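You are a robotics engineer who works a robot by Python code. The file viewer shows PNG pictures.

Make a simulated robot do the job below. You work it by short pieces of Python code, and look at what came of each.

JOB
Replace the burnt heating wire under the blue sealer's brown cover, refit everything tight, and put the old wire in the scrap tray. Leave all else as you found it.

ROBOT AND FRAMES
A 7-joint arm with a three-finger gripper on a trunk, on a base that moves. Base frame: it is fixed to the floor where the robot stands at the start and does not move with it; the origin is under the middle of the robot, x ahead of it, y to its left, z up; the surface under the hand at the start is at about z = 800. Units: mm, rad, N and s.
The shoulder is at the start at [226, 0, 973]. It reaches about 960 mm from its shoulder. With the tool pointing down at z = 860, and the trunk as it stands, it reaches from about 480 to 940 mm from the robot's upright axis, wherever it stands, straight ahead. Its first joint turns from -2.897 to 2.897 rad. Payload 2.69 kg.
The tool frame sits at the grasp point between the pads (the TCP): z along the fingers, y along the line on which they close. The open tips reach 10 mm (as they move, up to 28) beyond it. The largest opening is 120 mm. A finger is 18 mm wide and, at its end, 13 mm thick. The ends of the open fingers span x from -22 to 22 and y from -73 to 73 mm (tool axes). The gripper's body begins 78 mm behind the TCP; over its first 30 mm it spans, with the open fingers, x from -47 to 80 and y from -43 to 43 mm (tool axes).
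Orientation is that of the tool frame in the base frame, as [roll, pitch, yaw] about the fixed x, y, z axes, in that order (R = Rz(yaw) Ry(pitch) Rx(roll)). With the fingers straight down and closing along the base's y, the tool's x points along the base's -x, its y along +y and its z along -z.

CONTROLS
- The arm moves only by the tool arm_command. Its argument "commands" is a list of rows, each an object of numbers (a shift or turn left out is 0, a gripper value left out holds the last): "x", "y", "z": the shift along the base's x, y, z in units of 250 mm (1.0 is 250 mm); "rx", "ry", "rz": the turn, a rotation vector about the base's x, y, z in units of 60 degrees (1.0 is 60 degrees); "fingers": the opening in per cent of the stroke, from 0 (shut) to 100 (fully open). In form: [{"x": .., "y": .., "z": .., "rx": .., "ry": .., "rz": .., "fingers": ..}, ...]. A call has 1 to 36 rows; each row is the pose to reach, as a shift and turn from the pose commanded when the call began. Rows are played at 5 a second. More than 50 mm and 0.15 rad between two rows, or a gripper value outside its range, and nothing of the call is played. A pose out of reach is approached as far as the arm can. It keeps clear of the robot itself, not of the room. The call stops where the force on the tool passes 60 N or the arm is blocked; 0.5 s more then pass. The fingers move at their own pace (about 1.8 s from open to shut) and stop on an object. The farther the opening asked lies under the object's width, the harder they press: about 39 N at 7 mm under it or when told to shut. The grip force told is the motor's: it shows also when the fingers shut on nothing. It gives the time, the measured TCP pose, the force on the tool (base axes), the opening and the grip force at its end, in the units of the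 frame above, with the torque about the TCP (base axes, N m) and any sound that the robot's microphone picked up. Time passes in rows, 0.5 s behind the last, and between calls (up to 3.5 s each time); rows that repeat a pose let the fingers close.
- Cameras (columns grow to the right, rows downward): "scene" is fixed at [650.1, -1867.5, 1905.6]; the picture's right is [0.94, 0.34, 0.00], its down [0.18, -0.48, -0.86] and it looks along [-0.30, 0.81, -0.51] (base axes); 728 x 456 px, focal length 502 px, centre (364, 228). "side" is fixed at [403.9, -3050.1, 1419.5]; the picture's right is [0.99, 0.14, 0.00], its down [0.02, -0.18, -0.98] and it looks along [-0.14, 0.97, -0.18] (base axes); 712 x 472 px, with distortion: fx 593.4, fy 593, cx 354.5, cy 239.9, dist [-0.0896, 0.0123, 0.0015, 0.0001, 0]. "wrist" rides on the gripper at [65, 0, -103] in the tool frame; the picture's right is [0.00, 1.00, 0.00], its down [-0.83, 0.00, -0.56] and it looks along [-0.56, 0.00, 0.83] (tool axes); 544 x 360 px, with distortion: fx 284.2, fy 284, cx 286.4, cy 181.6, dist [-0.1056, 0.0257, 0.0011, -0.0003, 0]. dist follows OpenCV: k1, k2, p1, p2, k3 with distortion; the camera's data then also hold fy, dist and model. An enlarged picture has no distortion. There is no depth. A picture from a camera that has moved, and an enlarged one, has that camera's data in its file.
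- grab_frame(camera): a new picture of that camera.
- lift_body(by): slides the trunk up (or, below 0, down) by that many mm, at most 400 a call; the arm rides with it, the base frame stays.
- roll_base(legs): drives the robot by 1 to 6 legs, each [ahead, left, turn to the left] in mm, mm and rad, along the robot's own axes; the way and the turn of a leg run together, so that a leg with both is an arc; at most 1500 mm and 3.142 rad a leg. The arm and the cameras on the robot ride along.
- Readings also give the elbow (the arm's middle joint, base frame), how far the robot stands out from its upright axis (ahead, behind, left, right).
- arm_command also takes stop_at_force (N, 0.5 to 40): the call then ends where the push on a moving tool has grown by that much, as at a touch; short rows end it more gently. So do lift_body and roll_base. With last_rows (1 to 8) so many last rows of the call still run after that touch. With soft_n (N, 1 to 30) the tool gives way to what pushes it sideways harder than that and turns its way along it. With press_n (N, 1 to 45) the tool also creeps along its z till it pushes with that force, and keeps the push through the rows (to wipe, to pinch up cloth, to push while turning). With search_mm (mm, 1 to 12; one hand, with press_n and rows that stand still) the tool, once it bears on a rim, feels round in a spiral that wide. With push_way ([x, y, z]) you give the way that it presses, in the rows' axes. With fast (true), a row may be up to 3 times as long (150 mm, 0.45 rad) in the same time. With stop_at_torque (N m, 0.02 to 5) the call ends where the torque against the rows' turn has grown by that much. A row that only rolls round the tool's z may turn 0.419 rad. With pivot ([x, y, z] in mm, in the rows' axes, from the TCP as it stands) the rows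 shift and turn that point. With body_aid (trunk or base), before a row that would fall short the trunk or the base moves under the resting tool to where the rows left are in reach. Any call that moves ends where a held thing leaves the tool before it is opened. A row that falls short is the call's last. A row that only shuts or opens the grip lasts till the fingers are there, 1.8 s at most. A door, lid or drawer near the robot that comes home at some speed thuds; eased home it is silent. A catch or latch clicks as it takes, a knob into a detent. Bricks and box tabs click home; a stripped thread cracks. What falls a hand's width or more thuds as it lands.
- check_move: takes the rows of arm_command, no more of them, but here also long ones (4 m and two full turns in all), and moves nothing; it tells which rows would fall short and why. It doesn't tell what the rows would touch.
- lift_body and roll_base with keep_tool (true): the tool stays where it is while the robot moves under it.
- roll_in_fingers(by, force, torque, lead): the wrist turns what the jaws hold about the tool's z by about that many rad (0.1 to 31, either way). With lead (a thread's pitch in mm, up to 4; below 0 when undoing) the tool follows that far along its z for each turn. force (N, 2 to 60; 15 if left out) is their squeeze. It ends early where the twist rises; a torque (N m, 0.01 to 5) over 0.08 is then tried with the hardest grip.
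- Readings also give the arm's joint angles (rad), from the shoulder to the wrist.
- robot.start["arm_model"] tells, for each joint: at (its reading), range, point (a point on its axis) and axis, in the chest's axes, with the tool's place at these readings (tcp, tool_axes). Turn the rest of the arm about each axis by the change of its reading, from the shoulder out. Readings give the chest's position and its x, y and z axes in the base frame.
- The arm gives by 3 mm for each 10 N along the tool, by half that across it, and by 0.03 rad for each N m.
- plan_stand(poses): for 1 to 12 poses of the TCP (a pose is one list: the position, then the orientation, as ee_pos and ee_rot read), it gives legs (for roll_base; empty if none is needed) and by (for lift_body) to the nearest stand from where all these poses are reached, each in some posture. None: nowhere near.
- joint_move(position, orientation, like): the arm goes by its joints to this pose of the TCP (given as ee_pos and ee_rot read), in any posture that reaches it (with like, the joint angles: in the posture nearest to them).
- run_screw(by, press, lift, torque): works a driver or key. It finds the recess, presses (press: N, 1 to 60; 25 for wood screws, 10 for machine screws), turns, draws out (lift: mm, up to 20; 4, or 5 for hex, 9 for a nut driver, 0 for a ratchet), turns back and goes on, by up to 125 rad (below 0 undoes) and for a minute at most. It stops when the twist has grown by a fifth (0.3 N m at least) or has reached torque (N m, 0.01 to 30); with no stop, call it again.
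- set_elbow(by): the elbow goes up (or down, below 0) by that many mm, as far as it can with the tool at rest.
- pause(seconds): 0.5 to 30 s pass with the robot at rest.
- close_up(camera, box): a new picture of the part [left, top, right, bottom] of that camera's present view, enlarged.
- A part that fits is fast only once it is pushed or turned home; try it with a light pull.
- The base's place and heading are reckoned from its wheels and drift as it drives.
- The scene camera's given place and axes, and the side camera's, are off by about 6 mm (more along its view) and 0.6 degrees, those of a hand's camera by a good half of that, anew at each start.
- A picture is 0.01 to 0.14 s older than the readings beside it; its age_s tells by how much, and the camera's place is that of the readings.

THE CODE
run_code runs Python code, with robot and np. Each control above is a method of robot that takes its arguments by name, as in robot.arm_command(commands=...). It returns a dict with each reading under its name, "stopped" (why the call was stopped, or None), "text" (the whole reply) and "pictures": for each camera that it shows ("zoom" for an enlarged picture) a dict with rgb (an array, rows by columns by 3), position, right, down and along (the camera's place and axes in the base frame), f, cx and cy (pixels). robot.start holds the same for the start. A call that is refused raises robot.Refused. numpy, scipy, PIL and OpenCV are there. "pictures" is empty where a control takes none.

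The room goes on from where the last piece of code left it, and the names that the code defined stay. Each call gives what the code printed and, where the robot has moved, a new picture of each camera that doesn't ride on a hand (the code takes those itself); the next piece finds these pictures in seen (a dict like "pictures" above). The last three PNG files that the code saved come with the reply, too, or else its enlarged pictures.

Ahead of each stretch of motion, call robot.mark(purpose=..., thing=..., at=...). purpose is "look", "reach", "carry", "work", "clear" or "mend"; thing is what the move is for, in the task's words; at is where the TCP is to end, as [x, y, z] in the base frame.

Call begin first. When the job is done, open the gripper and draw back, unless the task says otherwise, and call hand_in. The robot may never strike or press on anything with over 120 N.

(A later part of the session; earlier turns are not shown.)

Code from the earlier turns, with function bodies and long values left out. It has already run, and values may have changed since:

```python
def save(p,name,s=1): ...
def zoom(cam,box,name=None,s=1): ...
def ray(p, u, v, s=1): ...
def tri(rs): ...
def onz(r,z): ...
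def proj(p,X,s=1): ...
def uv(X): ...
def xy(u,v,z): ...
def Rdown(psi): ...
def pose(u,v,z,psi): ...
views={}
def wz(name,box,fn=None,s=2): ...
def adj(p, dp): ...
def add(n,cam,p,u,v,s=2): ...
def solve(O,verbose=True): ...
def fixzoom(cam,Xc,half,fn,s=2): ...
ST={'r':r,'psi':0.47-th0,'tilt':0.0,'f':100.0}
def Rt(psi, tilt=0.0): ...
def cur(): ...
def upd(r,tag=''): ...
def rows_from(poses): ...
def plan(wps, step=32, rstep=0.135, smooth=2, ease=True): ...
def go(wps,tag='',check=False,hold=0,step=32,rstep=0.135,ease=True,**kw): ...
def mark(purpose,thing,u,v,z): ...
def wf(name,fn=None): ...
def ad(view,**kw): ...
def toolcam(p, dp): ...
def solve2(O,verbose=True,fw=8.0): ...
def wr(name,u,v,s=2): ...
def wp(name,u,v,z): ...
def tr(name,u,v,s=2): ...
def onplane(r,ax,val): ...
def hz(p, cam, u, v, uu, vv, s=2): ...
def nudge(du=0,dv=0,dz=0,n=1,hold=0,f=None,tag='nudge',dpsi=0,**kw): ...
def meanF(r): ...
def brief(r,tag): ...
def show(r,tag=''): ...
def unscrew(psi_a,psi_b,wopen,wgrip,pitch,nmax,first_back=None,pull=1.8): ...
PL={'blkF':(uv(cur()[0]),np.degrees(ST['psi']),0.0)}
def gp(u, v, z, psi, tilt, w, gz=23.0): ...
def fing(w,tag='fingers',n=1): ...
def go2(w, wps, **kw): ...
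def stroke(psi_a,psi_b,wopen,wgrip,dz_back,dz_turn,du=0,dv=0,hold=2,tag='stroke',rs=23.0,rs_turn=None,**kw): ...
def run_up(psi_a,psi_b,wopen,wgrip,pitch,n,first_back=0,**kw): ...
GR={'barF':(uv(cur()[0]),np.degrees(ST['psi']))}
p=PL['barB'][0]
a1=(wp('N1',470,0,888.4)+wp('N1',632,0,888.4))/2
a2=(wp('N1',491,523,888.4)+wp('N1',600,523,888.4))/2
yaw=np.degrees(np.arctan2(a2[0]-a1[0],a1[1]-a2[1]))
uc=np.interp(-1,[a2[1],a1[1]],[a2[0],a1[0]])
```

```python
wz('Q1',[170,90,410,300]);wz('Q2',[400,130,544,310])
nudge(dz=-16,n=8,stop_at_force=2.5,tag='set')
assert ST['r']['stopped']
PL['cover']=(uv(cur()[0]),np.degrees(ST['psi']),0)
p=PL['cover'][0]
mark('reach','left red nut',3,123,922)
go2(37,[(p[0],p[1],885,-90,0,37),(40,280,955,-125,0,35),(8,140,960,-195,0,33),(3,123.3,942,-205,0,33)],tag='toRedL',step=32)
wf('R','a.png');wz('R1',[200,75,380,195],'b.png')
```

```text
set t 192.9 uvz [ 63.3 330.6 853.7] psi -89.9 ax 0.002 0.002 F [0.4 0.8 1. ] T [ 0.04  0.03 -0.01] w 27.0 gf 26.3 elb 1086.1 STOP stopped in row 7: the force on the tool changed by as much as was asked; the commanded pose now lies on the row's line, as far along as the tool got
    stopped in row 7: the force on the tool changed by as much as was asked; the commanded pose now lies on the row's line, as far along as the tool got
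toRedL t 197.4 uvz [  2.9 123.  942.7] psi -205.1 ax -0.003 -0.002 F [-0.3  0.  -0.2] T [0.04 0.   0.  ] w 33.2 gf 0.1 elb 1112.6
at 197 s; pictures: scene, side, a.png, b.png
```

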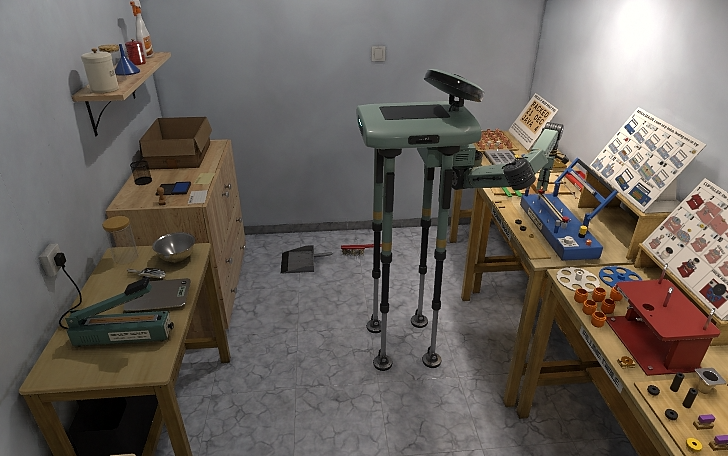

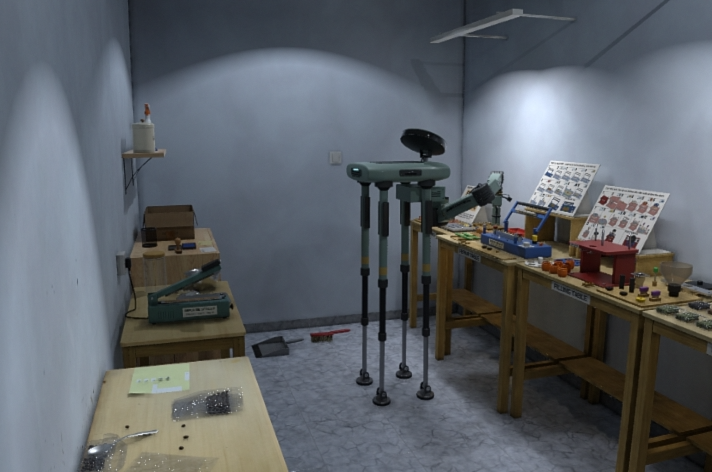

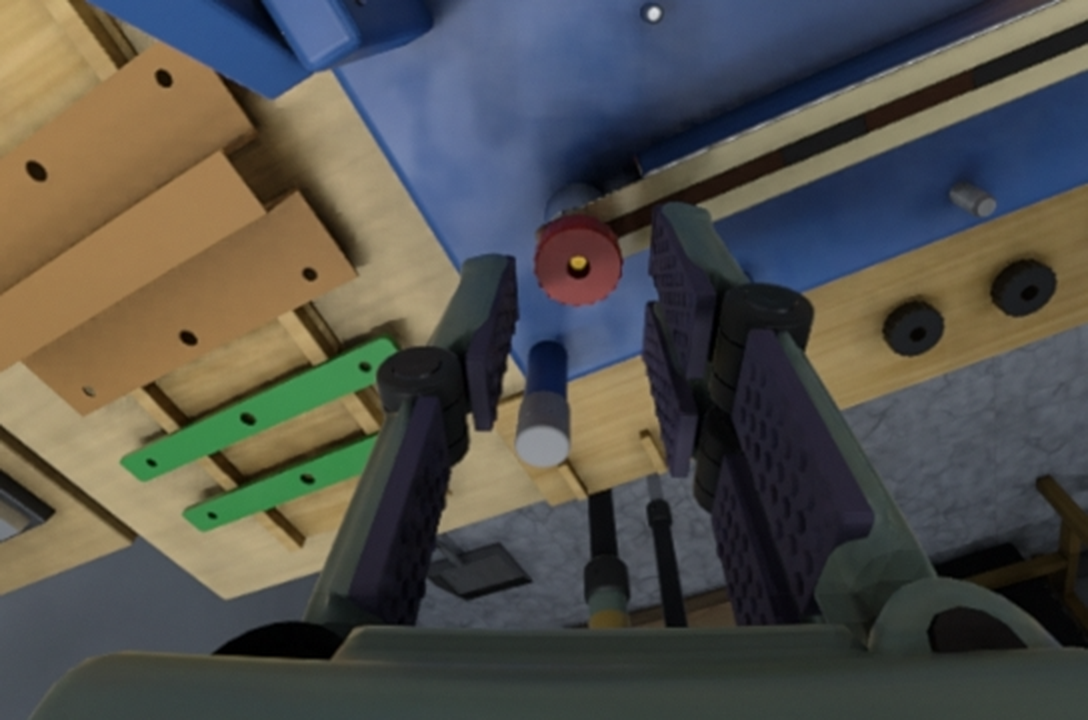

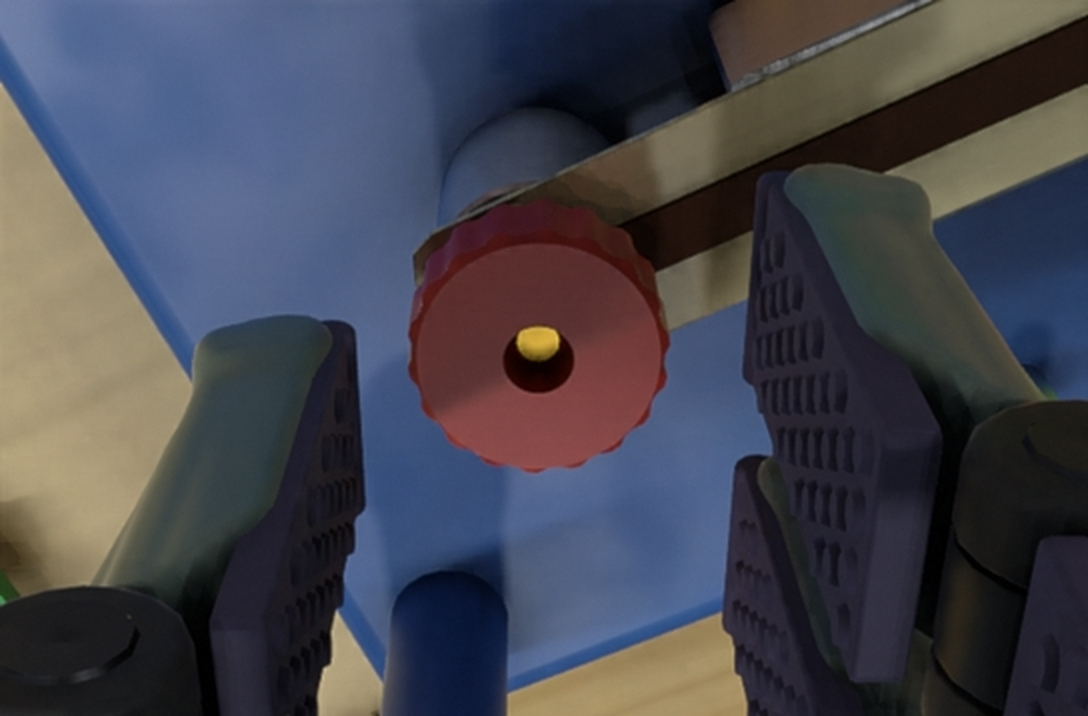

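```python
n_=wp('R1',538,360,903);print(n_,ST['r']['joint angles'])
go([(n_[0],n_[1],934,-205,0,32),(n_[0],n_[1],922,-205,0,32)],'down',step=7,stop_at_force=6)
assert not ST['r']['stopped']
wz('t0',[200,75,380,195])
mark('work','left red nut',3,123,930)
stroke(-205,-30,32,12,0,0.9,rs=12,tag='break')
print(ST['r']['joint angles'])
wz('t',[200,75,380,195],'a.png');s1=fixzoom('scene',xy(3,123,900),14,'b.png')
```

```text
[  1.71 123.48 903.  ] [1.354, 1.953, -1.138, 2.143, -1.011, 1.7, 1.382]
down t 199.0 uvz [  1.4 124.7 920.9] psi -205.1 ax -0.002 0.000 F [ 0.8 -0.  -1.6] T [ 0.   -0.01 -0.02] w 32.1 gf 0.0 elb 1106.8 
break t 203.3 uvz [  3.9 122.5 922.4] psi -30.0 ax 0.007 -0.005 F [ 5.2 -2.1 -0.2] T [ 0.01 -0.1  -0.03] w 24.0 gf 38.5 elb 1077.1 
[1.319, 1.843, -1.138, 2.185, -1.101, 1.747, -1.618]
at 203 s; pictures: scene, side, a.png, b.png
```

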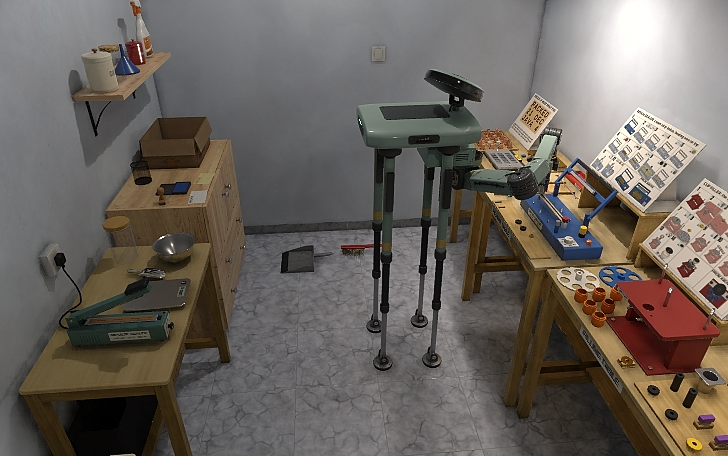

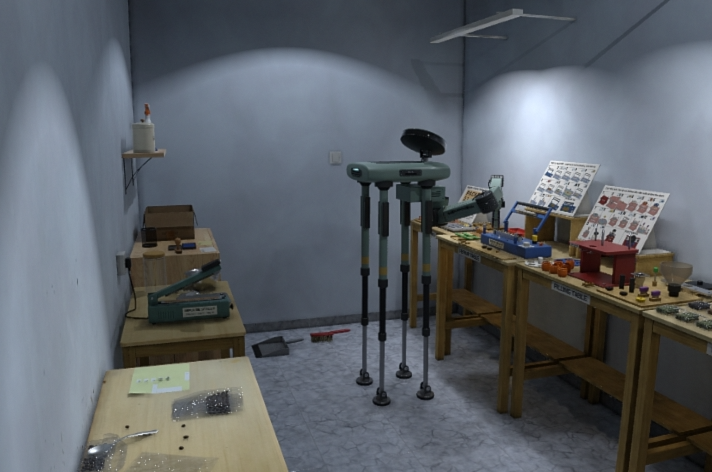

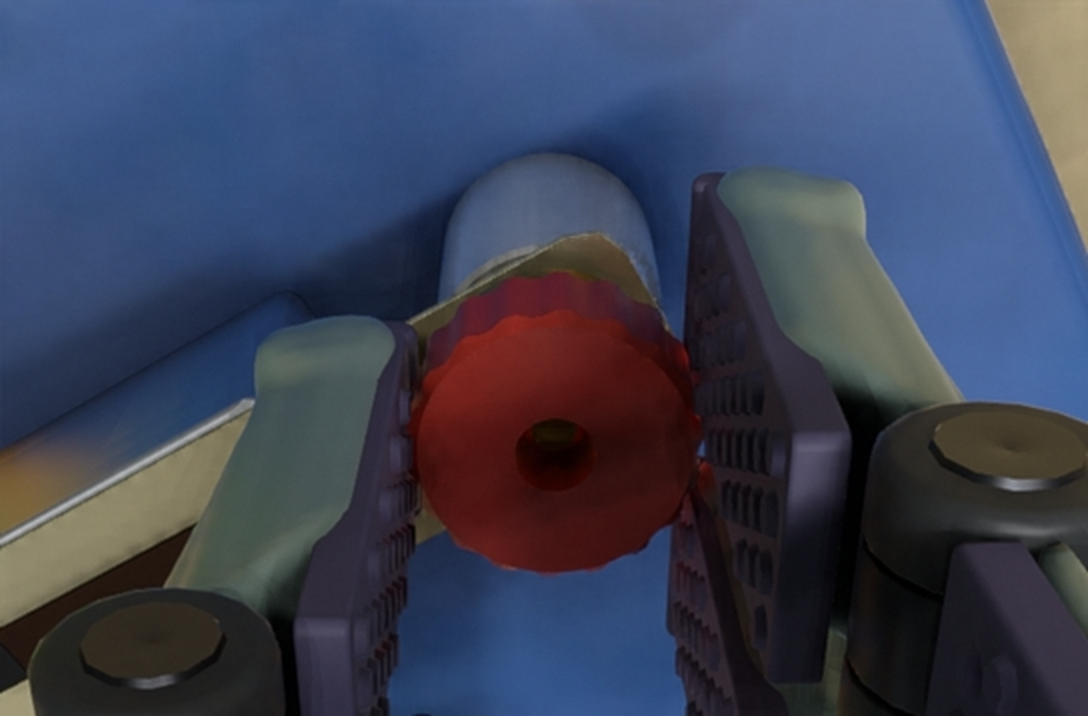

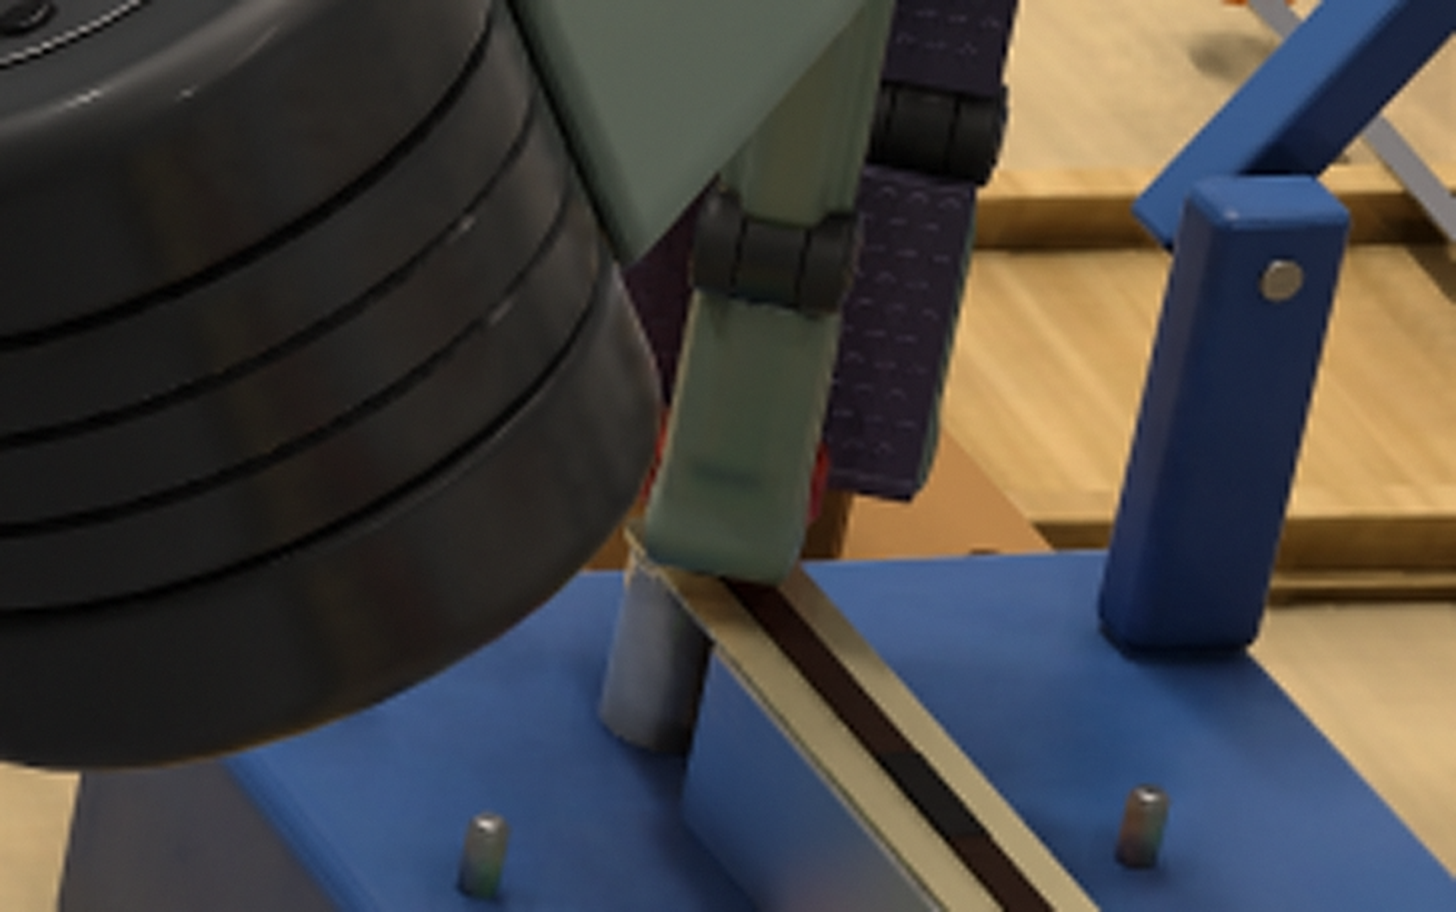

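```python
n=unscrew(-260,-30,31,20,1.7,4,first_back=-0.5,pull=2.2)
wz('t',[200,75,380,195],'a.png');s1=fixzoom('side',xy(3,123,900),14,'b.png')
```

```text
u0 t 209.5 uvz [  3.  122.9 921.4] psi -29.6 ax 0.004 -0.003 F [ 2.9 -3.1 -7.3] T [-0.11 -0.06 -0.03] w 24.0 gf 14.2 elb 1068.6 
u1 t 216.4 uvz [  2.8 123.3 923.7] psi -30.2 ax 0.004 -0.004 F [ 2.9  0.7 -8. ] T [-0.   -0.12 -0.03] w 23.6 gf 18.1 elb 1079.7 
u2 t 222.9 uvz [  1.9 123.7 924.4] psi -30.1 ax -0.000 -0.004 F [-1.6 -2.4 -8.1] T [-0.07 -0.   -0.04] w 23.6 gf 14.5 elb 1067.7 
u3 t 229.4 uvz [  1.7 123.2 925.4] psi -29.9 ax -0.003 -0.003 F [-1.1 -3.4 -7.6] T [-0.08 -0.01 -0.03] w 23.9 gf 15.0 elb 1075.4
at 229 s; pictures: scene, side, a.png, b.png
```

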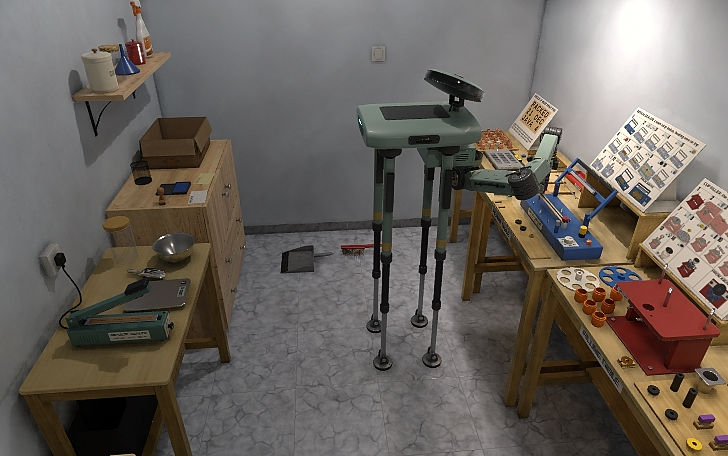

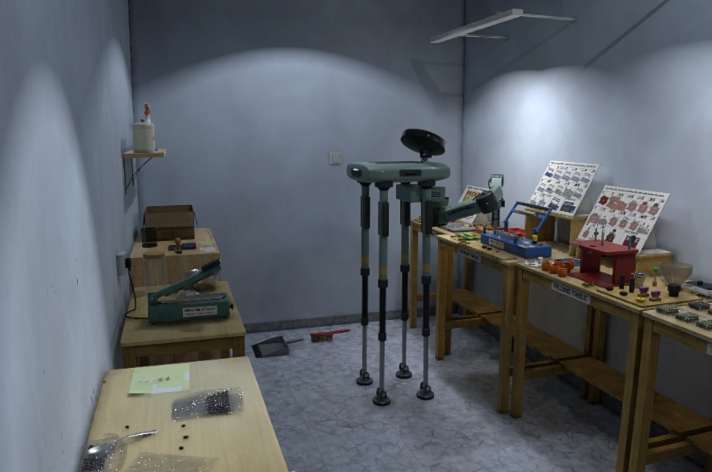

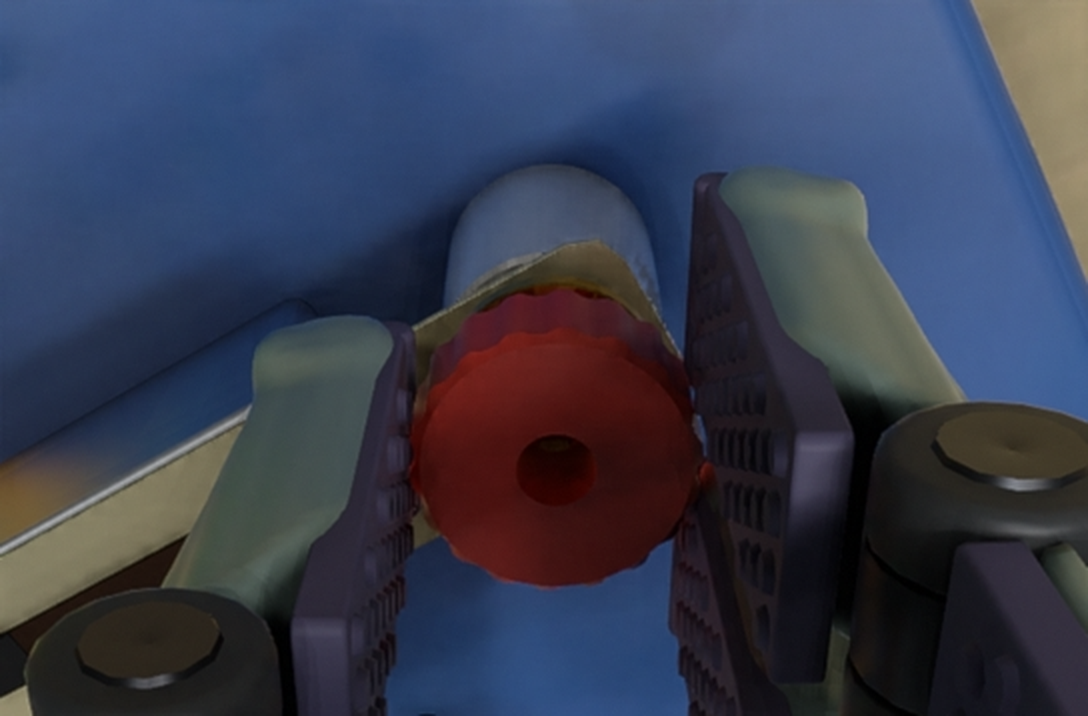

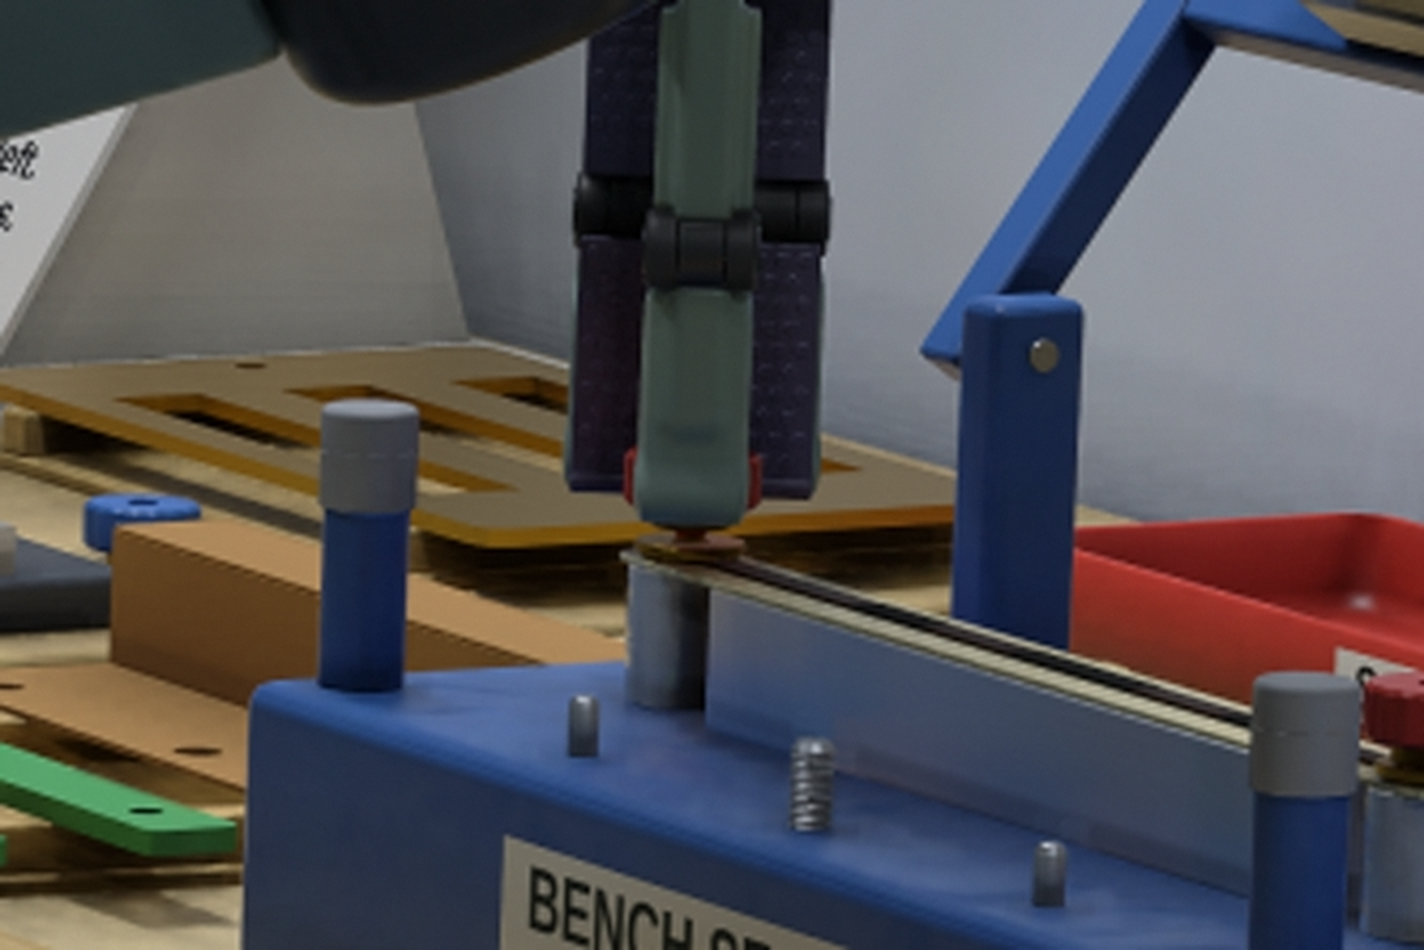

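```python
n=unscrew(-260,-30,31,20,1.5,6,first_back=-2.0,pull=2.0)
wz('t',[200,75,380,195],'a.png');s1=fixzoom('side',xy(3,123,900),14,'b.png')
```

```text
u0 t 236.5 uvz [  2.1 123.2 928.3] psi -30.0 ax -0.001 0.002 F [ 0.3  0.2 -7.2] T [-0.01 -0.06 -0.03] w 23.9 gf 18.1 elb 1075.3 
u1 t 243.0 uvz [  2.6 124.5 929.4] psi -29.9 ax -0.004 -0.001 F [ 0.3 -0.  -0.2] T [ 0.02 -0.03 -0.02] w 23.5 gf 15.0 elb 1076.4
at 243 s; pictures: scene, side, a.png, b.png
```

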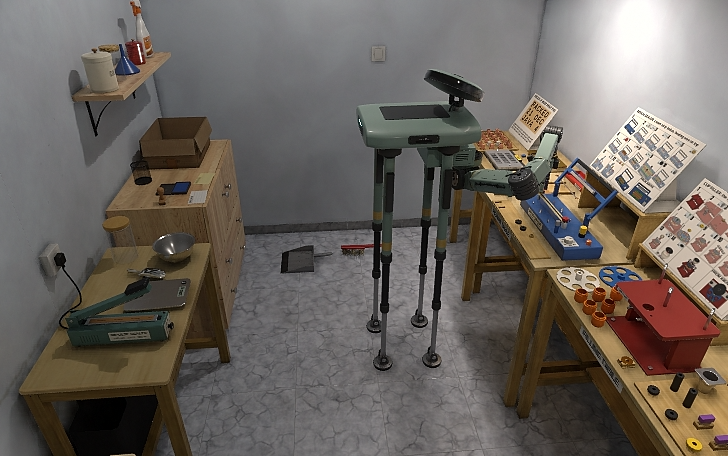

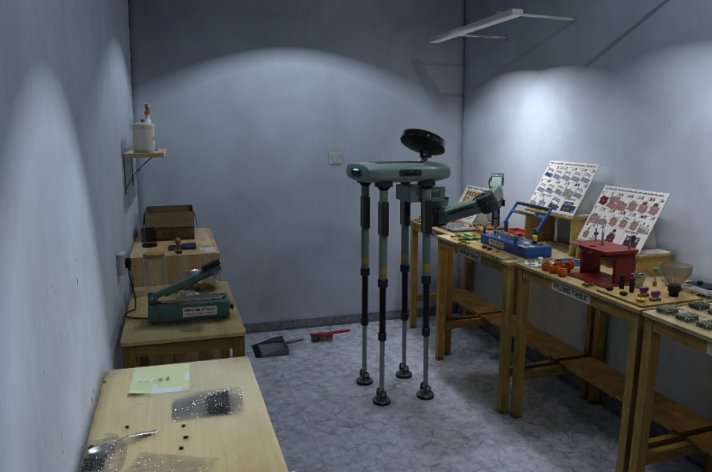

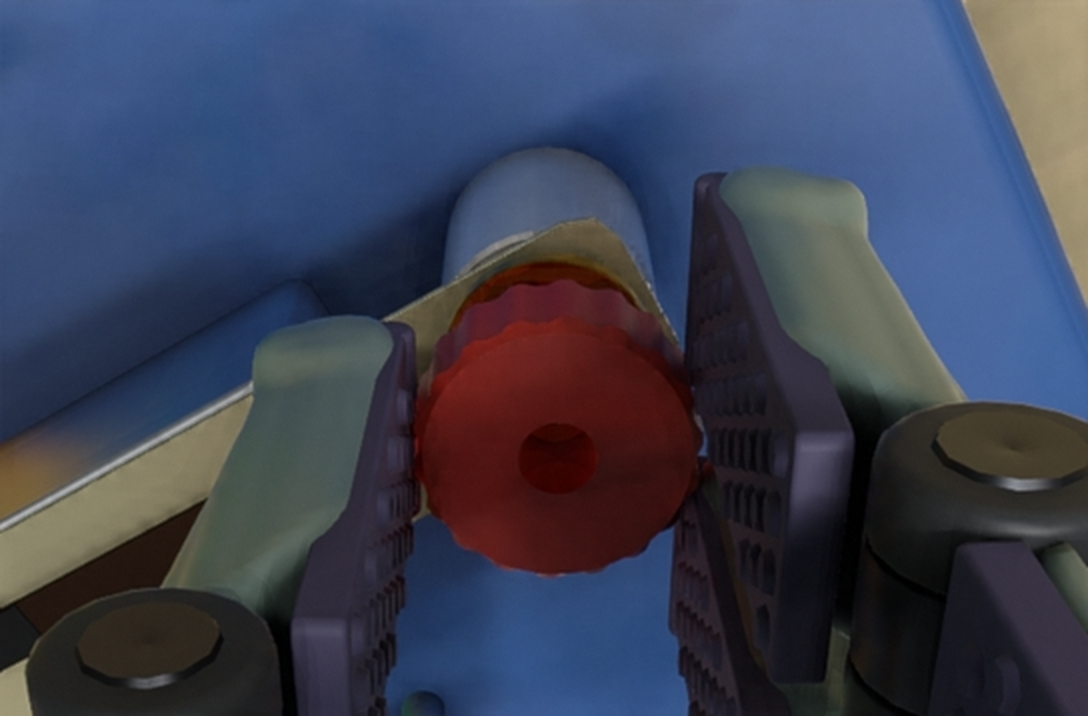

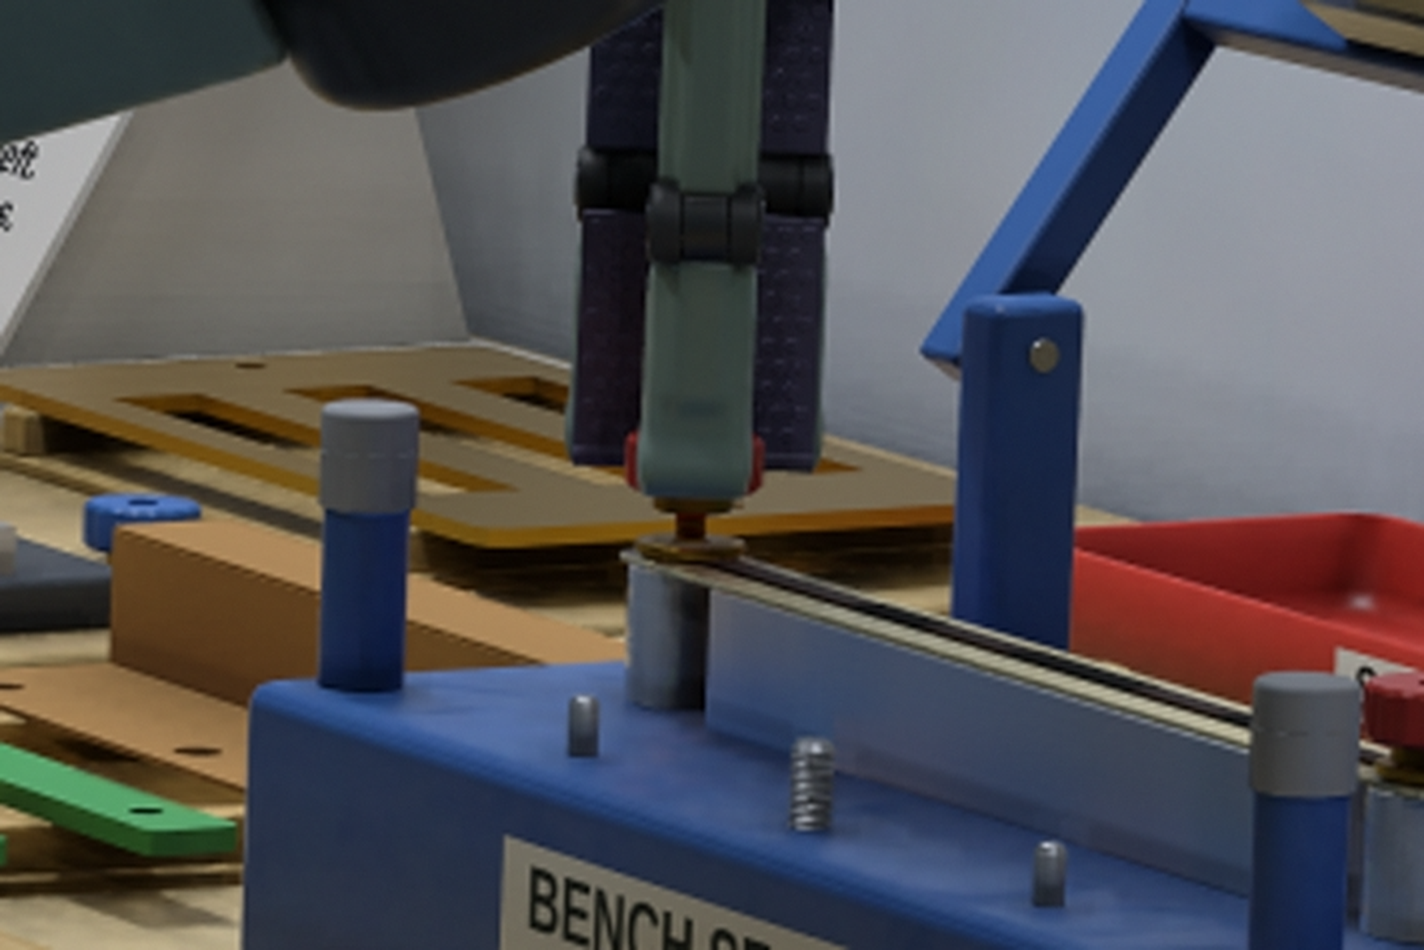

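```python
p=uv(cur()[0])
W_=[(p[0],p[1],948,-30,0,None),(-40,95,955,-50,0,None),(-115,62,930,-85,0,None),(-130,58,890,-90,0,None),(-130,58,848,-90,0,None)]
go(W_,check=True,step=28)
go(W_[:3]+[(-122,108,890,-90,0,None),(-122,108,830,-90,0,None)],check=True,step=28)
go(W_[:2]+[(-115,100,930,0,0,None),(-122,108,890,0,0,None),(-122,108,830,0,0,None)],check=True,step=28)
mark('carry','left red nut',-130,58,839)
go(W_,'carry',step=28)
nudge(dz=-14,n=7,stop_at_force=2.5,tag='set')
s1=fixzoom('side',xy(3,123,890),8,'a.png');s2=fixzoom('scene',xy(3,123,890),8,'b.png')
```

```text
13 would fall short: row 12, 13 (row 12: joint 4 at its end (1 is at the shoulder); short by 9.0 mm and 0.0 rad; the last pose is in reach with the trunk moved by -50.0 mm; with body_aid the robot looks for a place from which the rows are in reach)
14 would fall short: row 12, 13, 14 (row 12: joint 4 at its end (1 is at the shoulder); short by 24.0 mm and 0.0 rad; the last pose is in reach with the trunk moved by -100.0 mm; with body_aid the robot looks for a place from which the rows are in reach)
15 would fall short: row 13, 14, 15 (row 13: joint 4 at its end (1 is at the shoulder); short by 23.0 mm and 0.0 rad; the last pose is in reach with the trunk moved by -100.0 mm; with body_aid the robot looks for a place from which the rows are in reach)
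carry t 245.9 uvz [-128.5   56.   866.1] psi -90.2 ax -0.001 -0.004 F [0.9 0.5 0.2] T [-0.   -0.03  0.  ] w 23.5 gf 14.9 elb 1078.2 
    out of reach, approached as far as the arm can: row 12 (row 12: joint 4 at its end (1 is at the shoulder); short by 8.0 mm and 0.0 rad)
set t 246.8 uvz [-128.    55.6  861.2] psi -90.2 ax -0.001 -0.004 F [ 0.1 -0.2  0.2] T [-0.03  0.05  0.01] w 23.5 gf 14.4 elb 1079.1 
    out of reach, approached as far as the arm can: row 4 (row 4: joint 4 at its end (1 is at the shoulder); short by 4.0 mm and 0.0 rad)
at 247 s; pictures: scene, side, a.png, b.png
```

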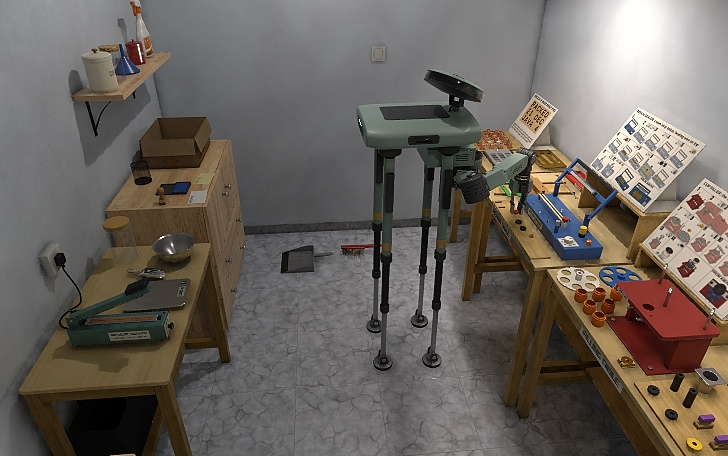

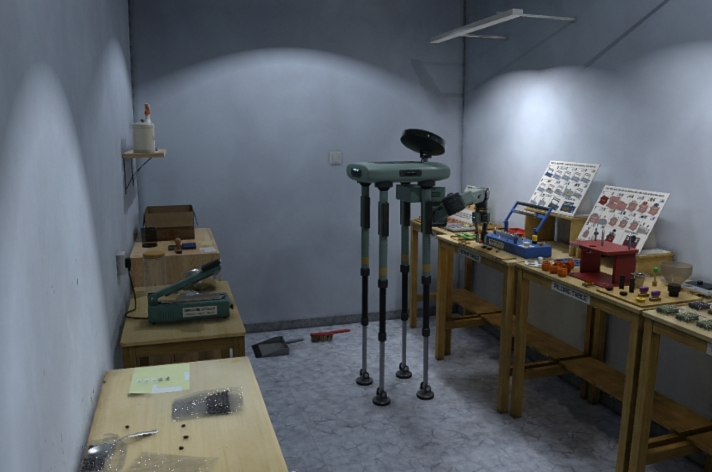

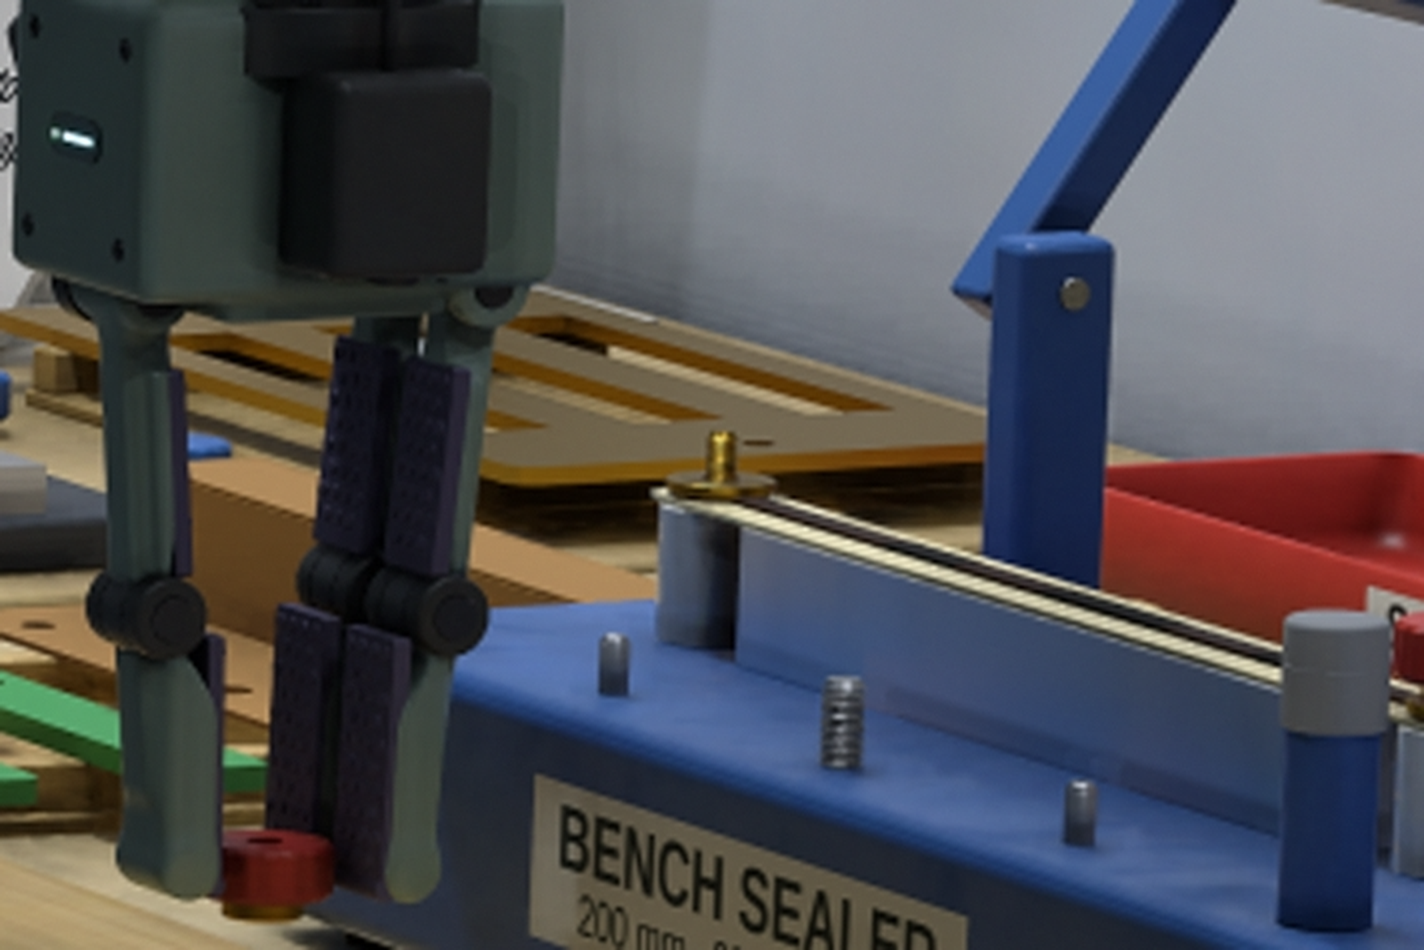

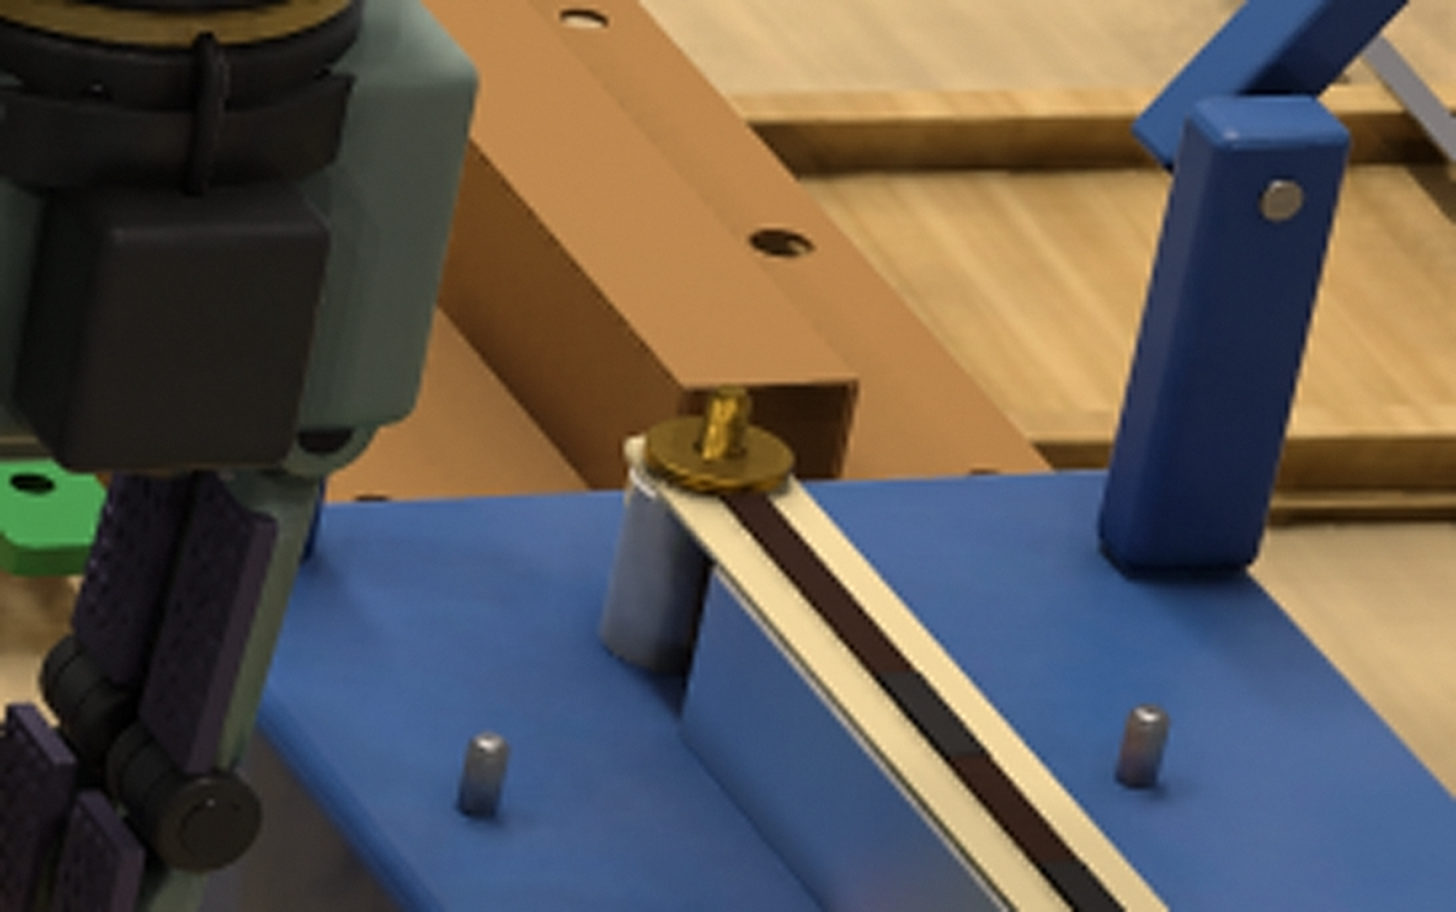

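```python
go([(-112,50,852,-90,0,None),(-111,49,835,-90,0,None)],check=True,step=4)
mark('carry','left red nut',-111,49,839)
go([(-112,50,852,-90,0,None),(-111,49,835,-90,0,None)],'set',step=4,stop_at_force=2.5)
```

```text
11 every row is in reach
set t 249.3 uvz [-110.7   49.7  842.5] psi -90.1 ax -0.010 0.008 F [ 0.3 -0.3  0.9] T [-0.   -0.01  0.  ] w 23.5 gf 14.9 elb 1072.1 STOP stopped in row 10: the force on the tool changed by as much as was asked; the commanded pose now lies on the row's line, as far along as the tool got
    stopped in row 10: the force on the tool changed by as much as was asked; the commanded pose now lies on the row's line, as far along as the tool got
at 249 s; pictures: scene, side
```

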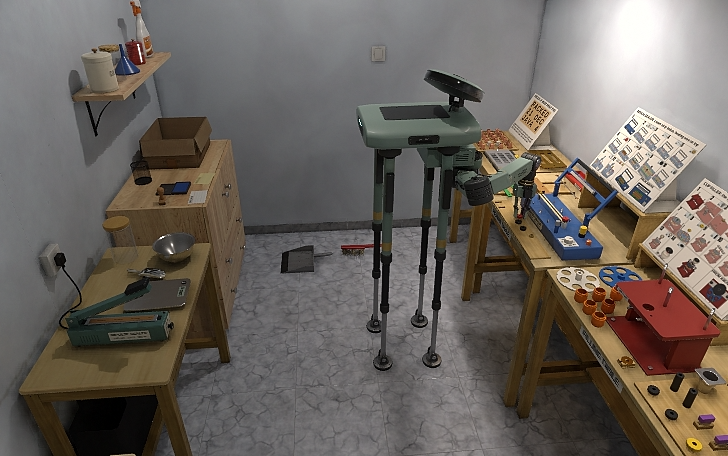

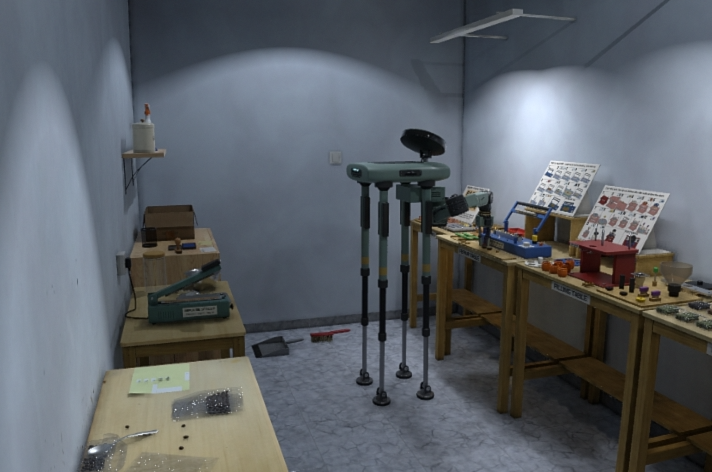

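```python
PL['redL']=(uv(cur()[0]),np.degrees(ST['psi']),0)
p=PL['redL'][0]
mark('reach','left washer',2.5,123.5,914)
go2(32,[(p[0],p[1],875,-90,0,32),(-98,60,930,-110,0,30),(-25,105,950,-165,0,27),(2.3,123.5,945,-180,0,27),(2.3,123.5,932,-180,0,27)],tag='toW',step=28)
wf('S','a.png');wz('S1',[235,90,345,165],'b.png')
```

```text
toW t 253.2 uvz [  3.2 123.9 930.6] psi -180.0 ax -0.003 -0.005 F [-0.7 -0.6  0. ] T [-0.02 -0.01  0.03] w 26.8 gf 0.0 elb 1108.6
at 253 s; pictures: scene, side, a.png, b.png
```

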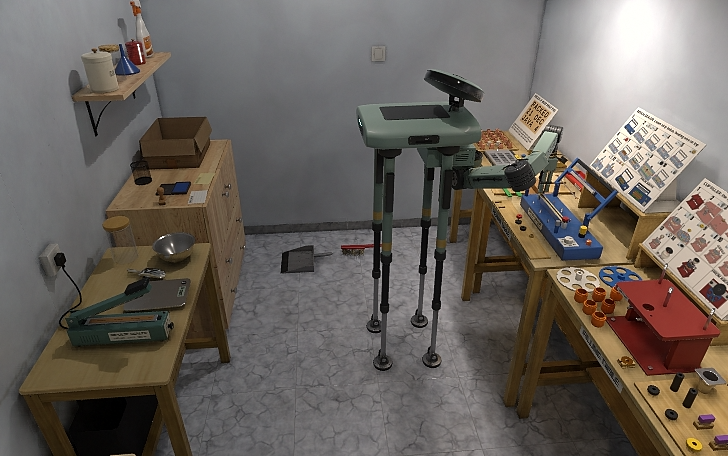

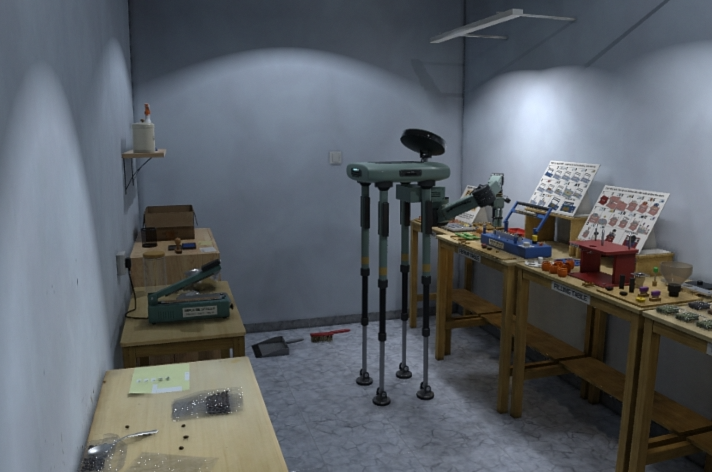

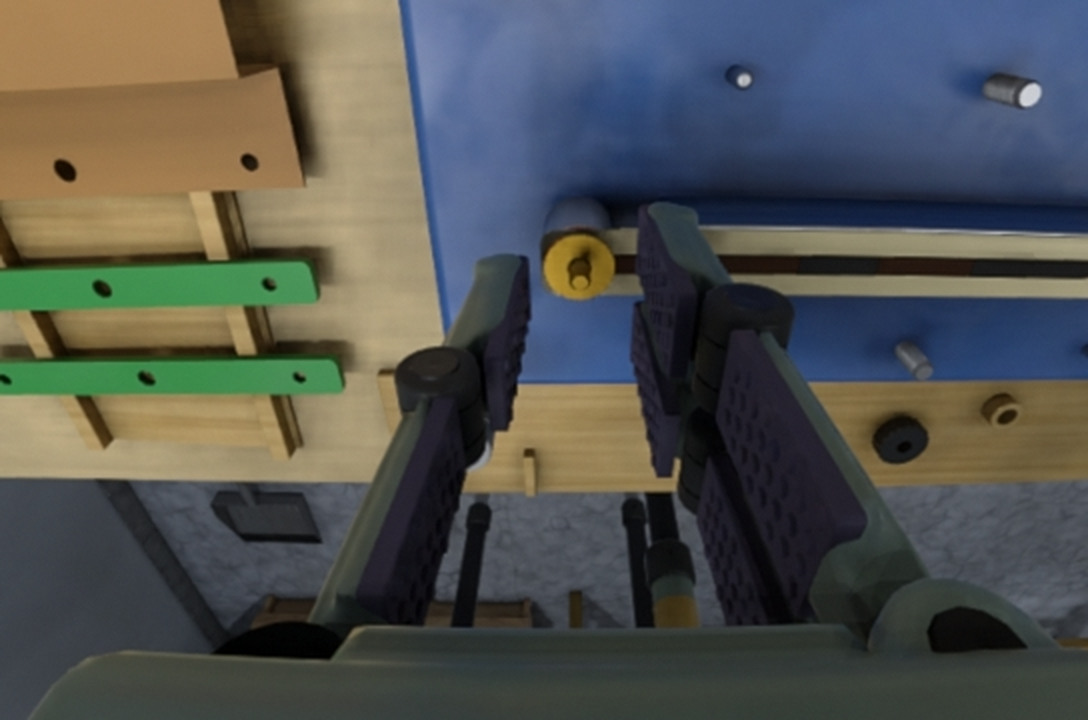

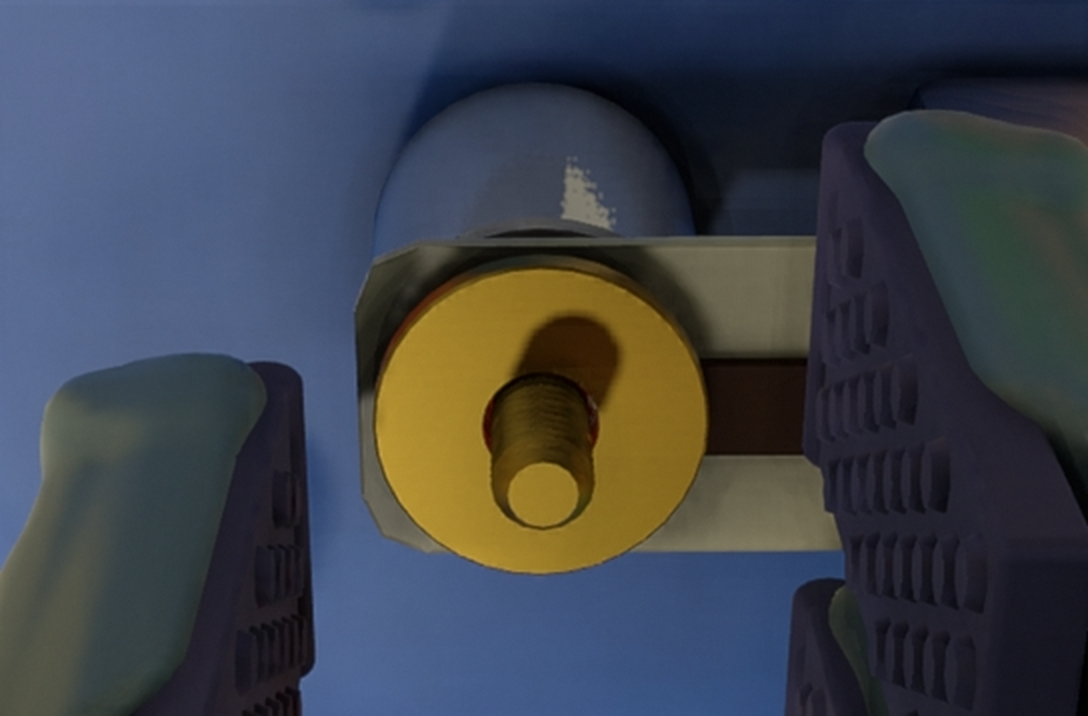

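```python
sL=wp('S1',543,495,900);print(sL,wp('S1',542,423,890),hz(views['S1'],'wrist',542,423,sL[0],sL[1]))
print('strip',wp('S1',760,247,887),wp('S1',760,550,887),wp('S1',357,400,887),'ribbon',wp('S1',760,360,888),wp('S1',760,455,888),'washer',wp('S1',375,423,890),wp('S1',709,423,890))
go([(sL[0],sL[1],921,-180,0,27),(sL[0],sL[1],910,-180,0,27)],'down',step=2.5,stop_at_force=2)
wz('t',[235,100,345,175],'a.png');s1=fixzoom('side',xy(3,123,890),8,'b.png')
```

```text
[  3.56 123.52 900.  ] [  3.36 123.42 890.  ] 890.4446830707334
strip [ 13.03 110.85 887.  ] [ -6.52 109.77 887.  ] [  3.48 134.44 887.  ] ribbon [  6.48 110.57 888.  ] [  0.37 110.24 888.  ] washer [  3.36 133.25 890.  ] [  3.36 113.58 890.  ]
down t 255.5 uvz [  2.9 123.  915.1] psi -180.0 ax -0.001 0.002 F [0.2 0.4 1.1] T [-0.01 -0.03 -0.03] w 26.8 gf 0.0 elb 1102.7 STOP stopped in row 9: the force on the tool changed by as much as was asked; the commanded pose now lies on the row's line, as far along as the tool got
    stopped in row 9: the force on the tool changed by as much as was asked; the commanded pose now lies on the row's line, as far along as the tool got
at 255 s; pictures: scene, side, a.png, b.png
```

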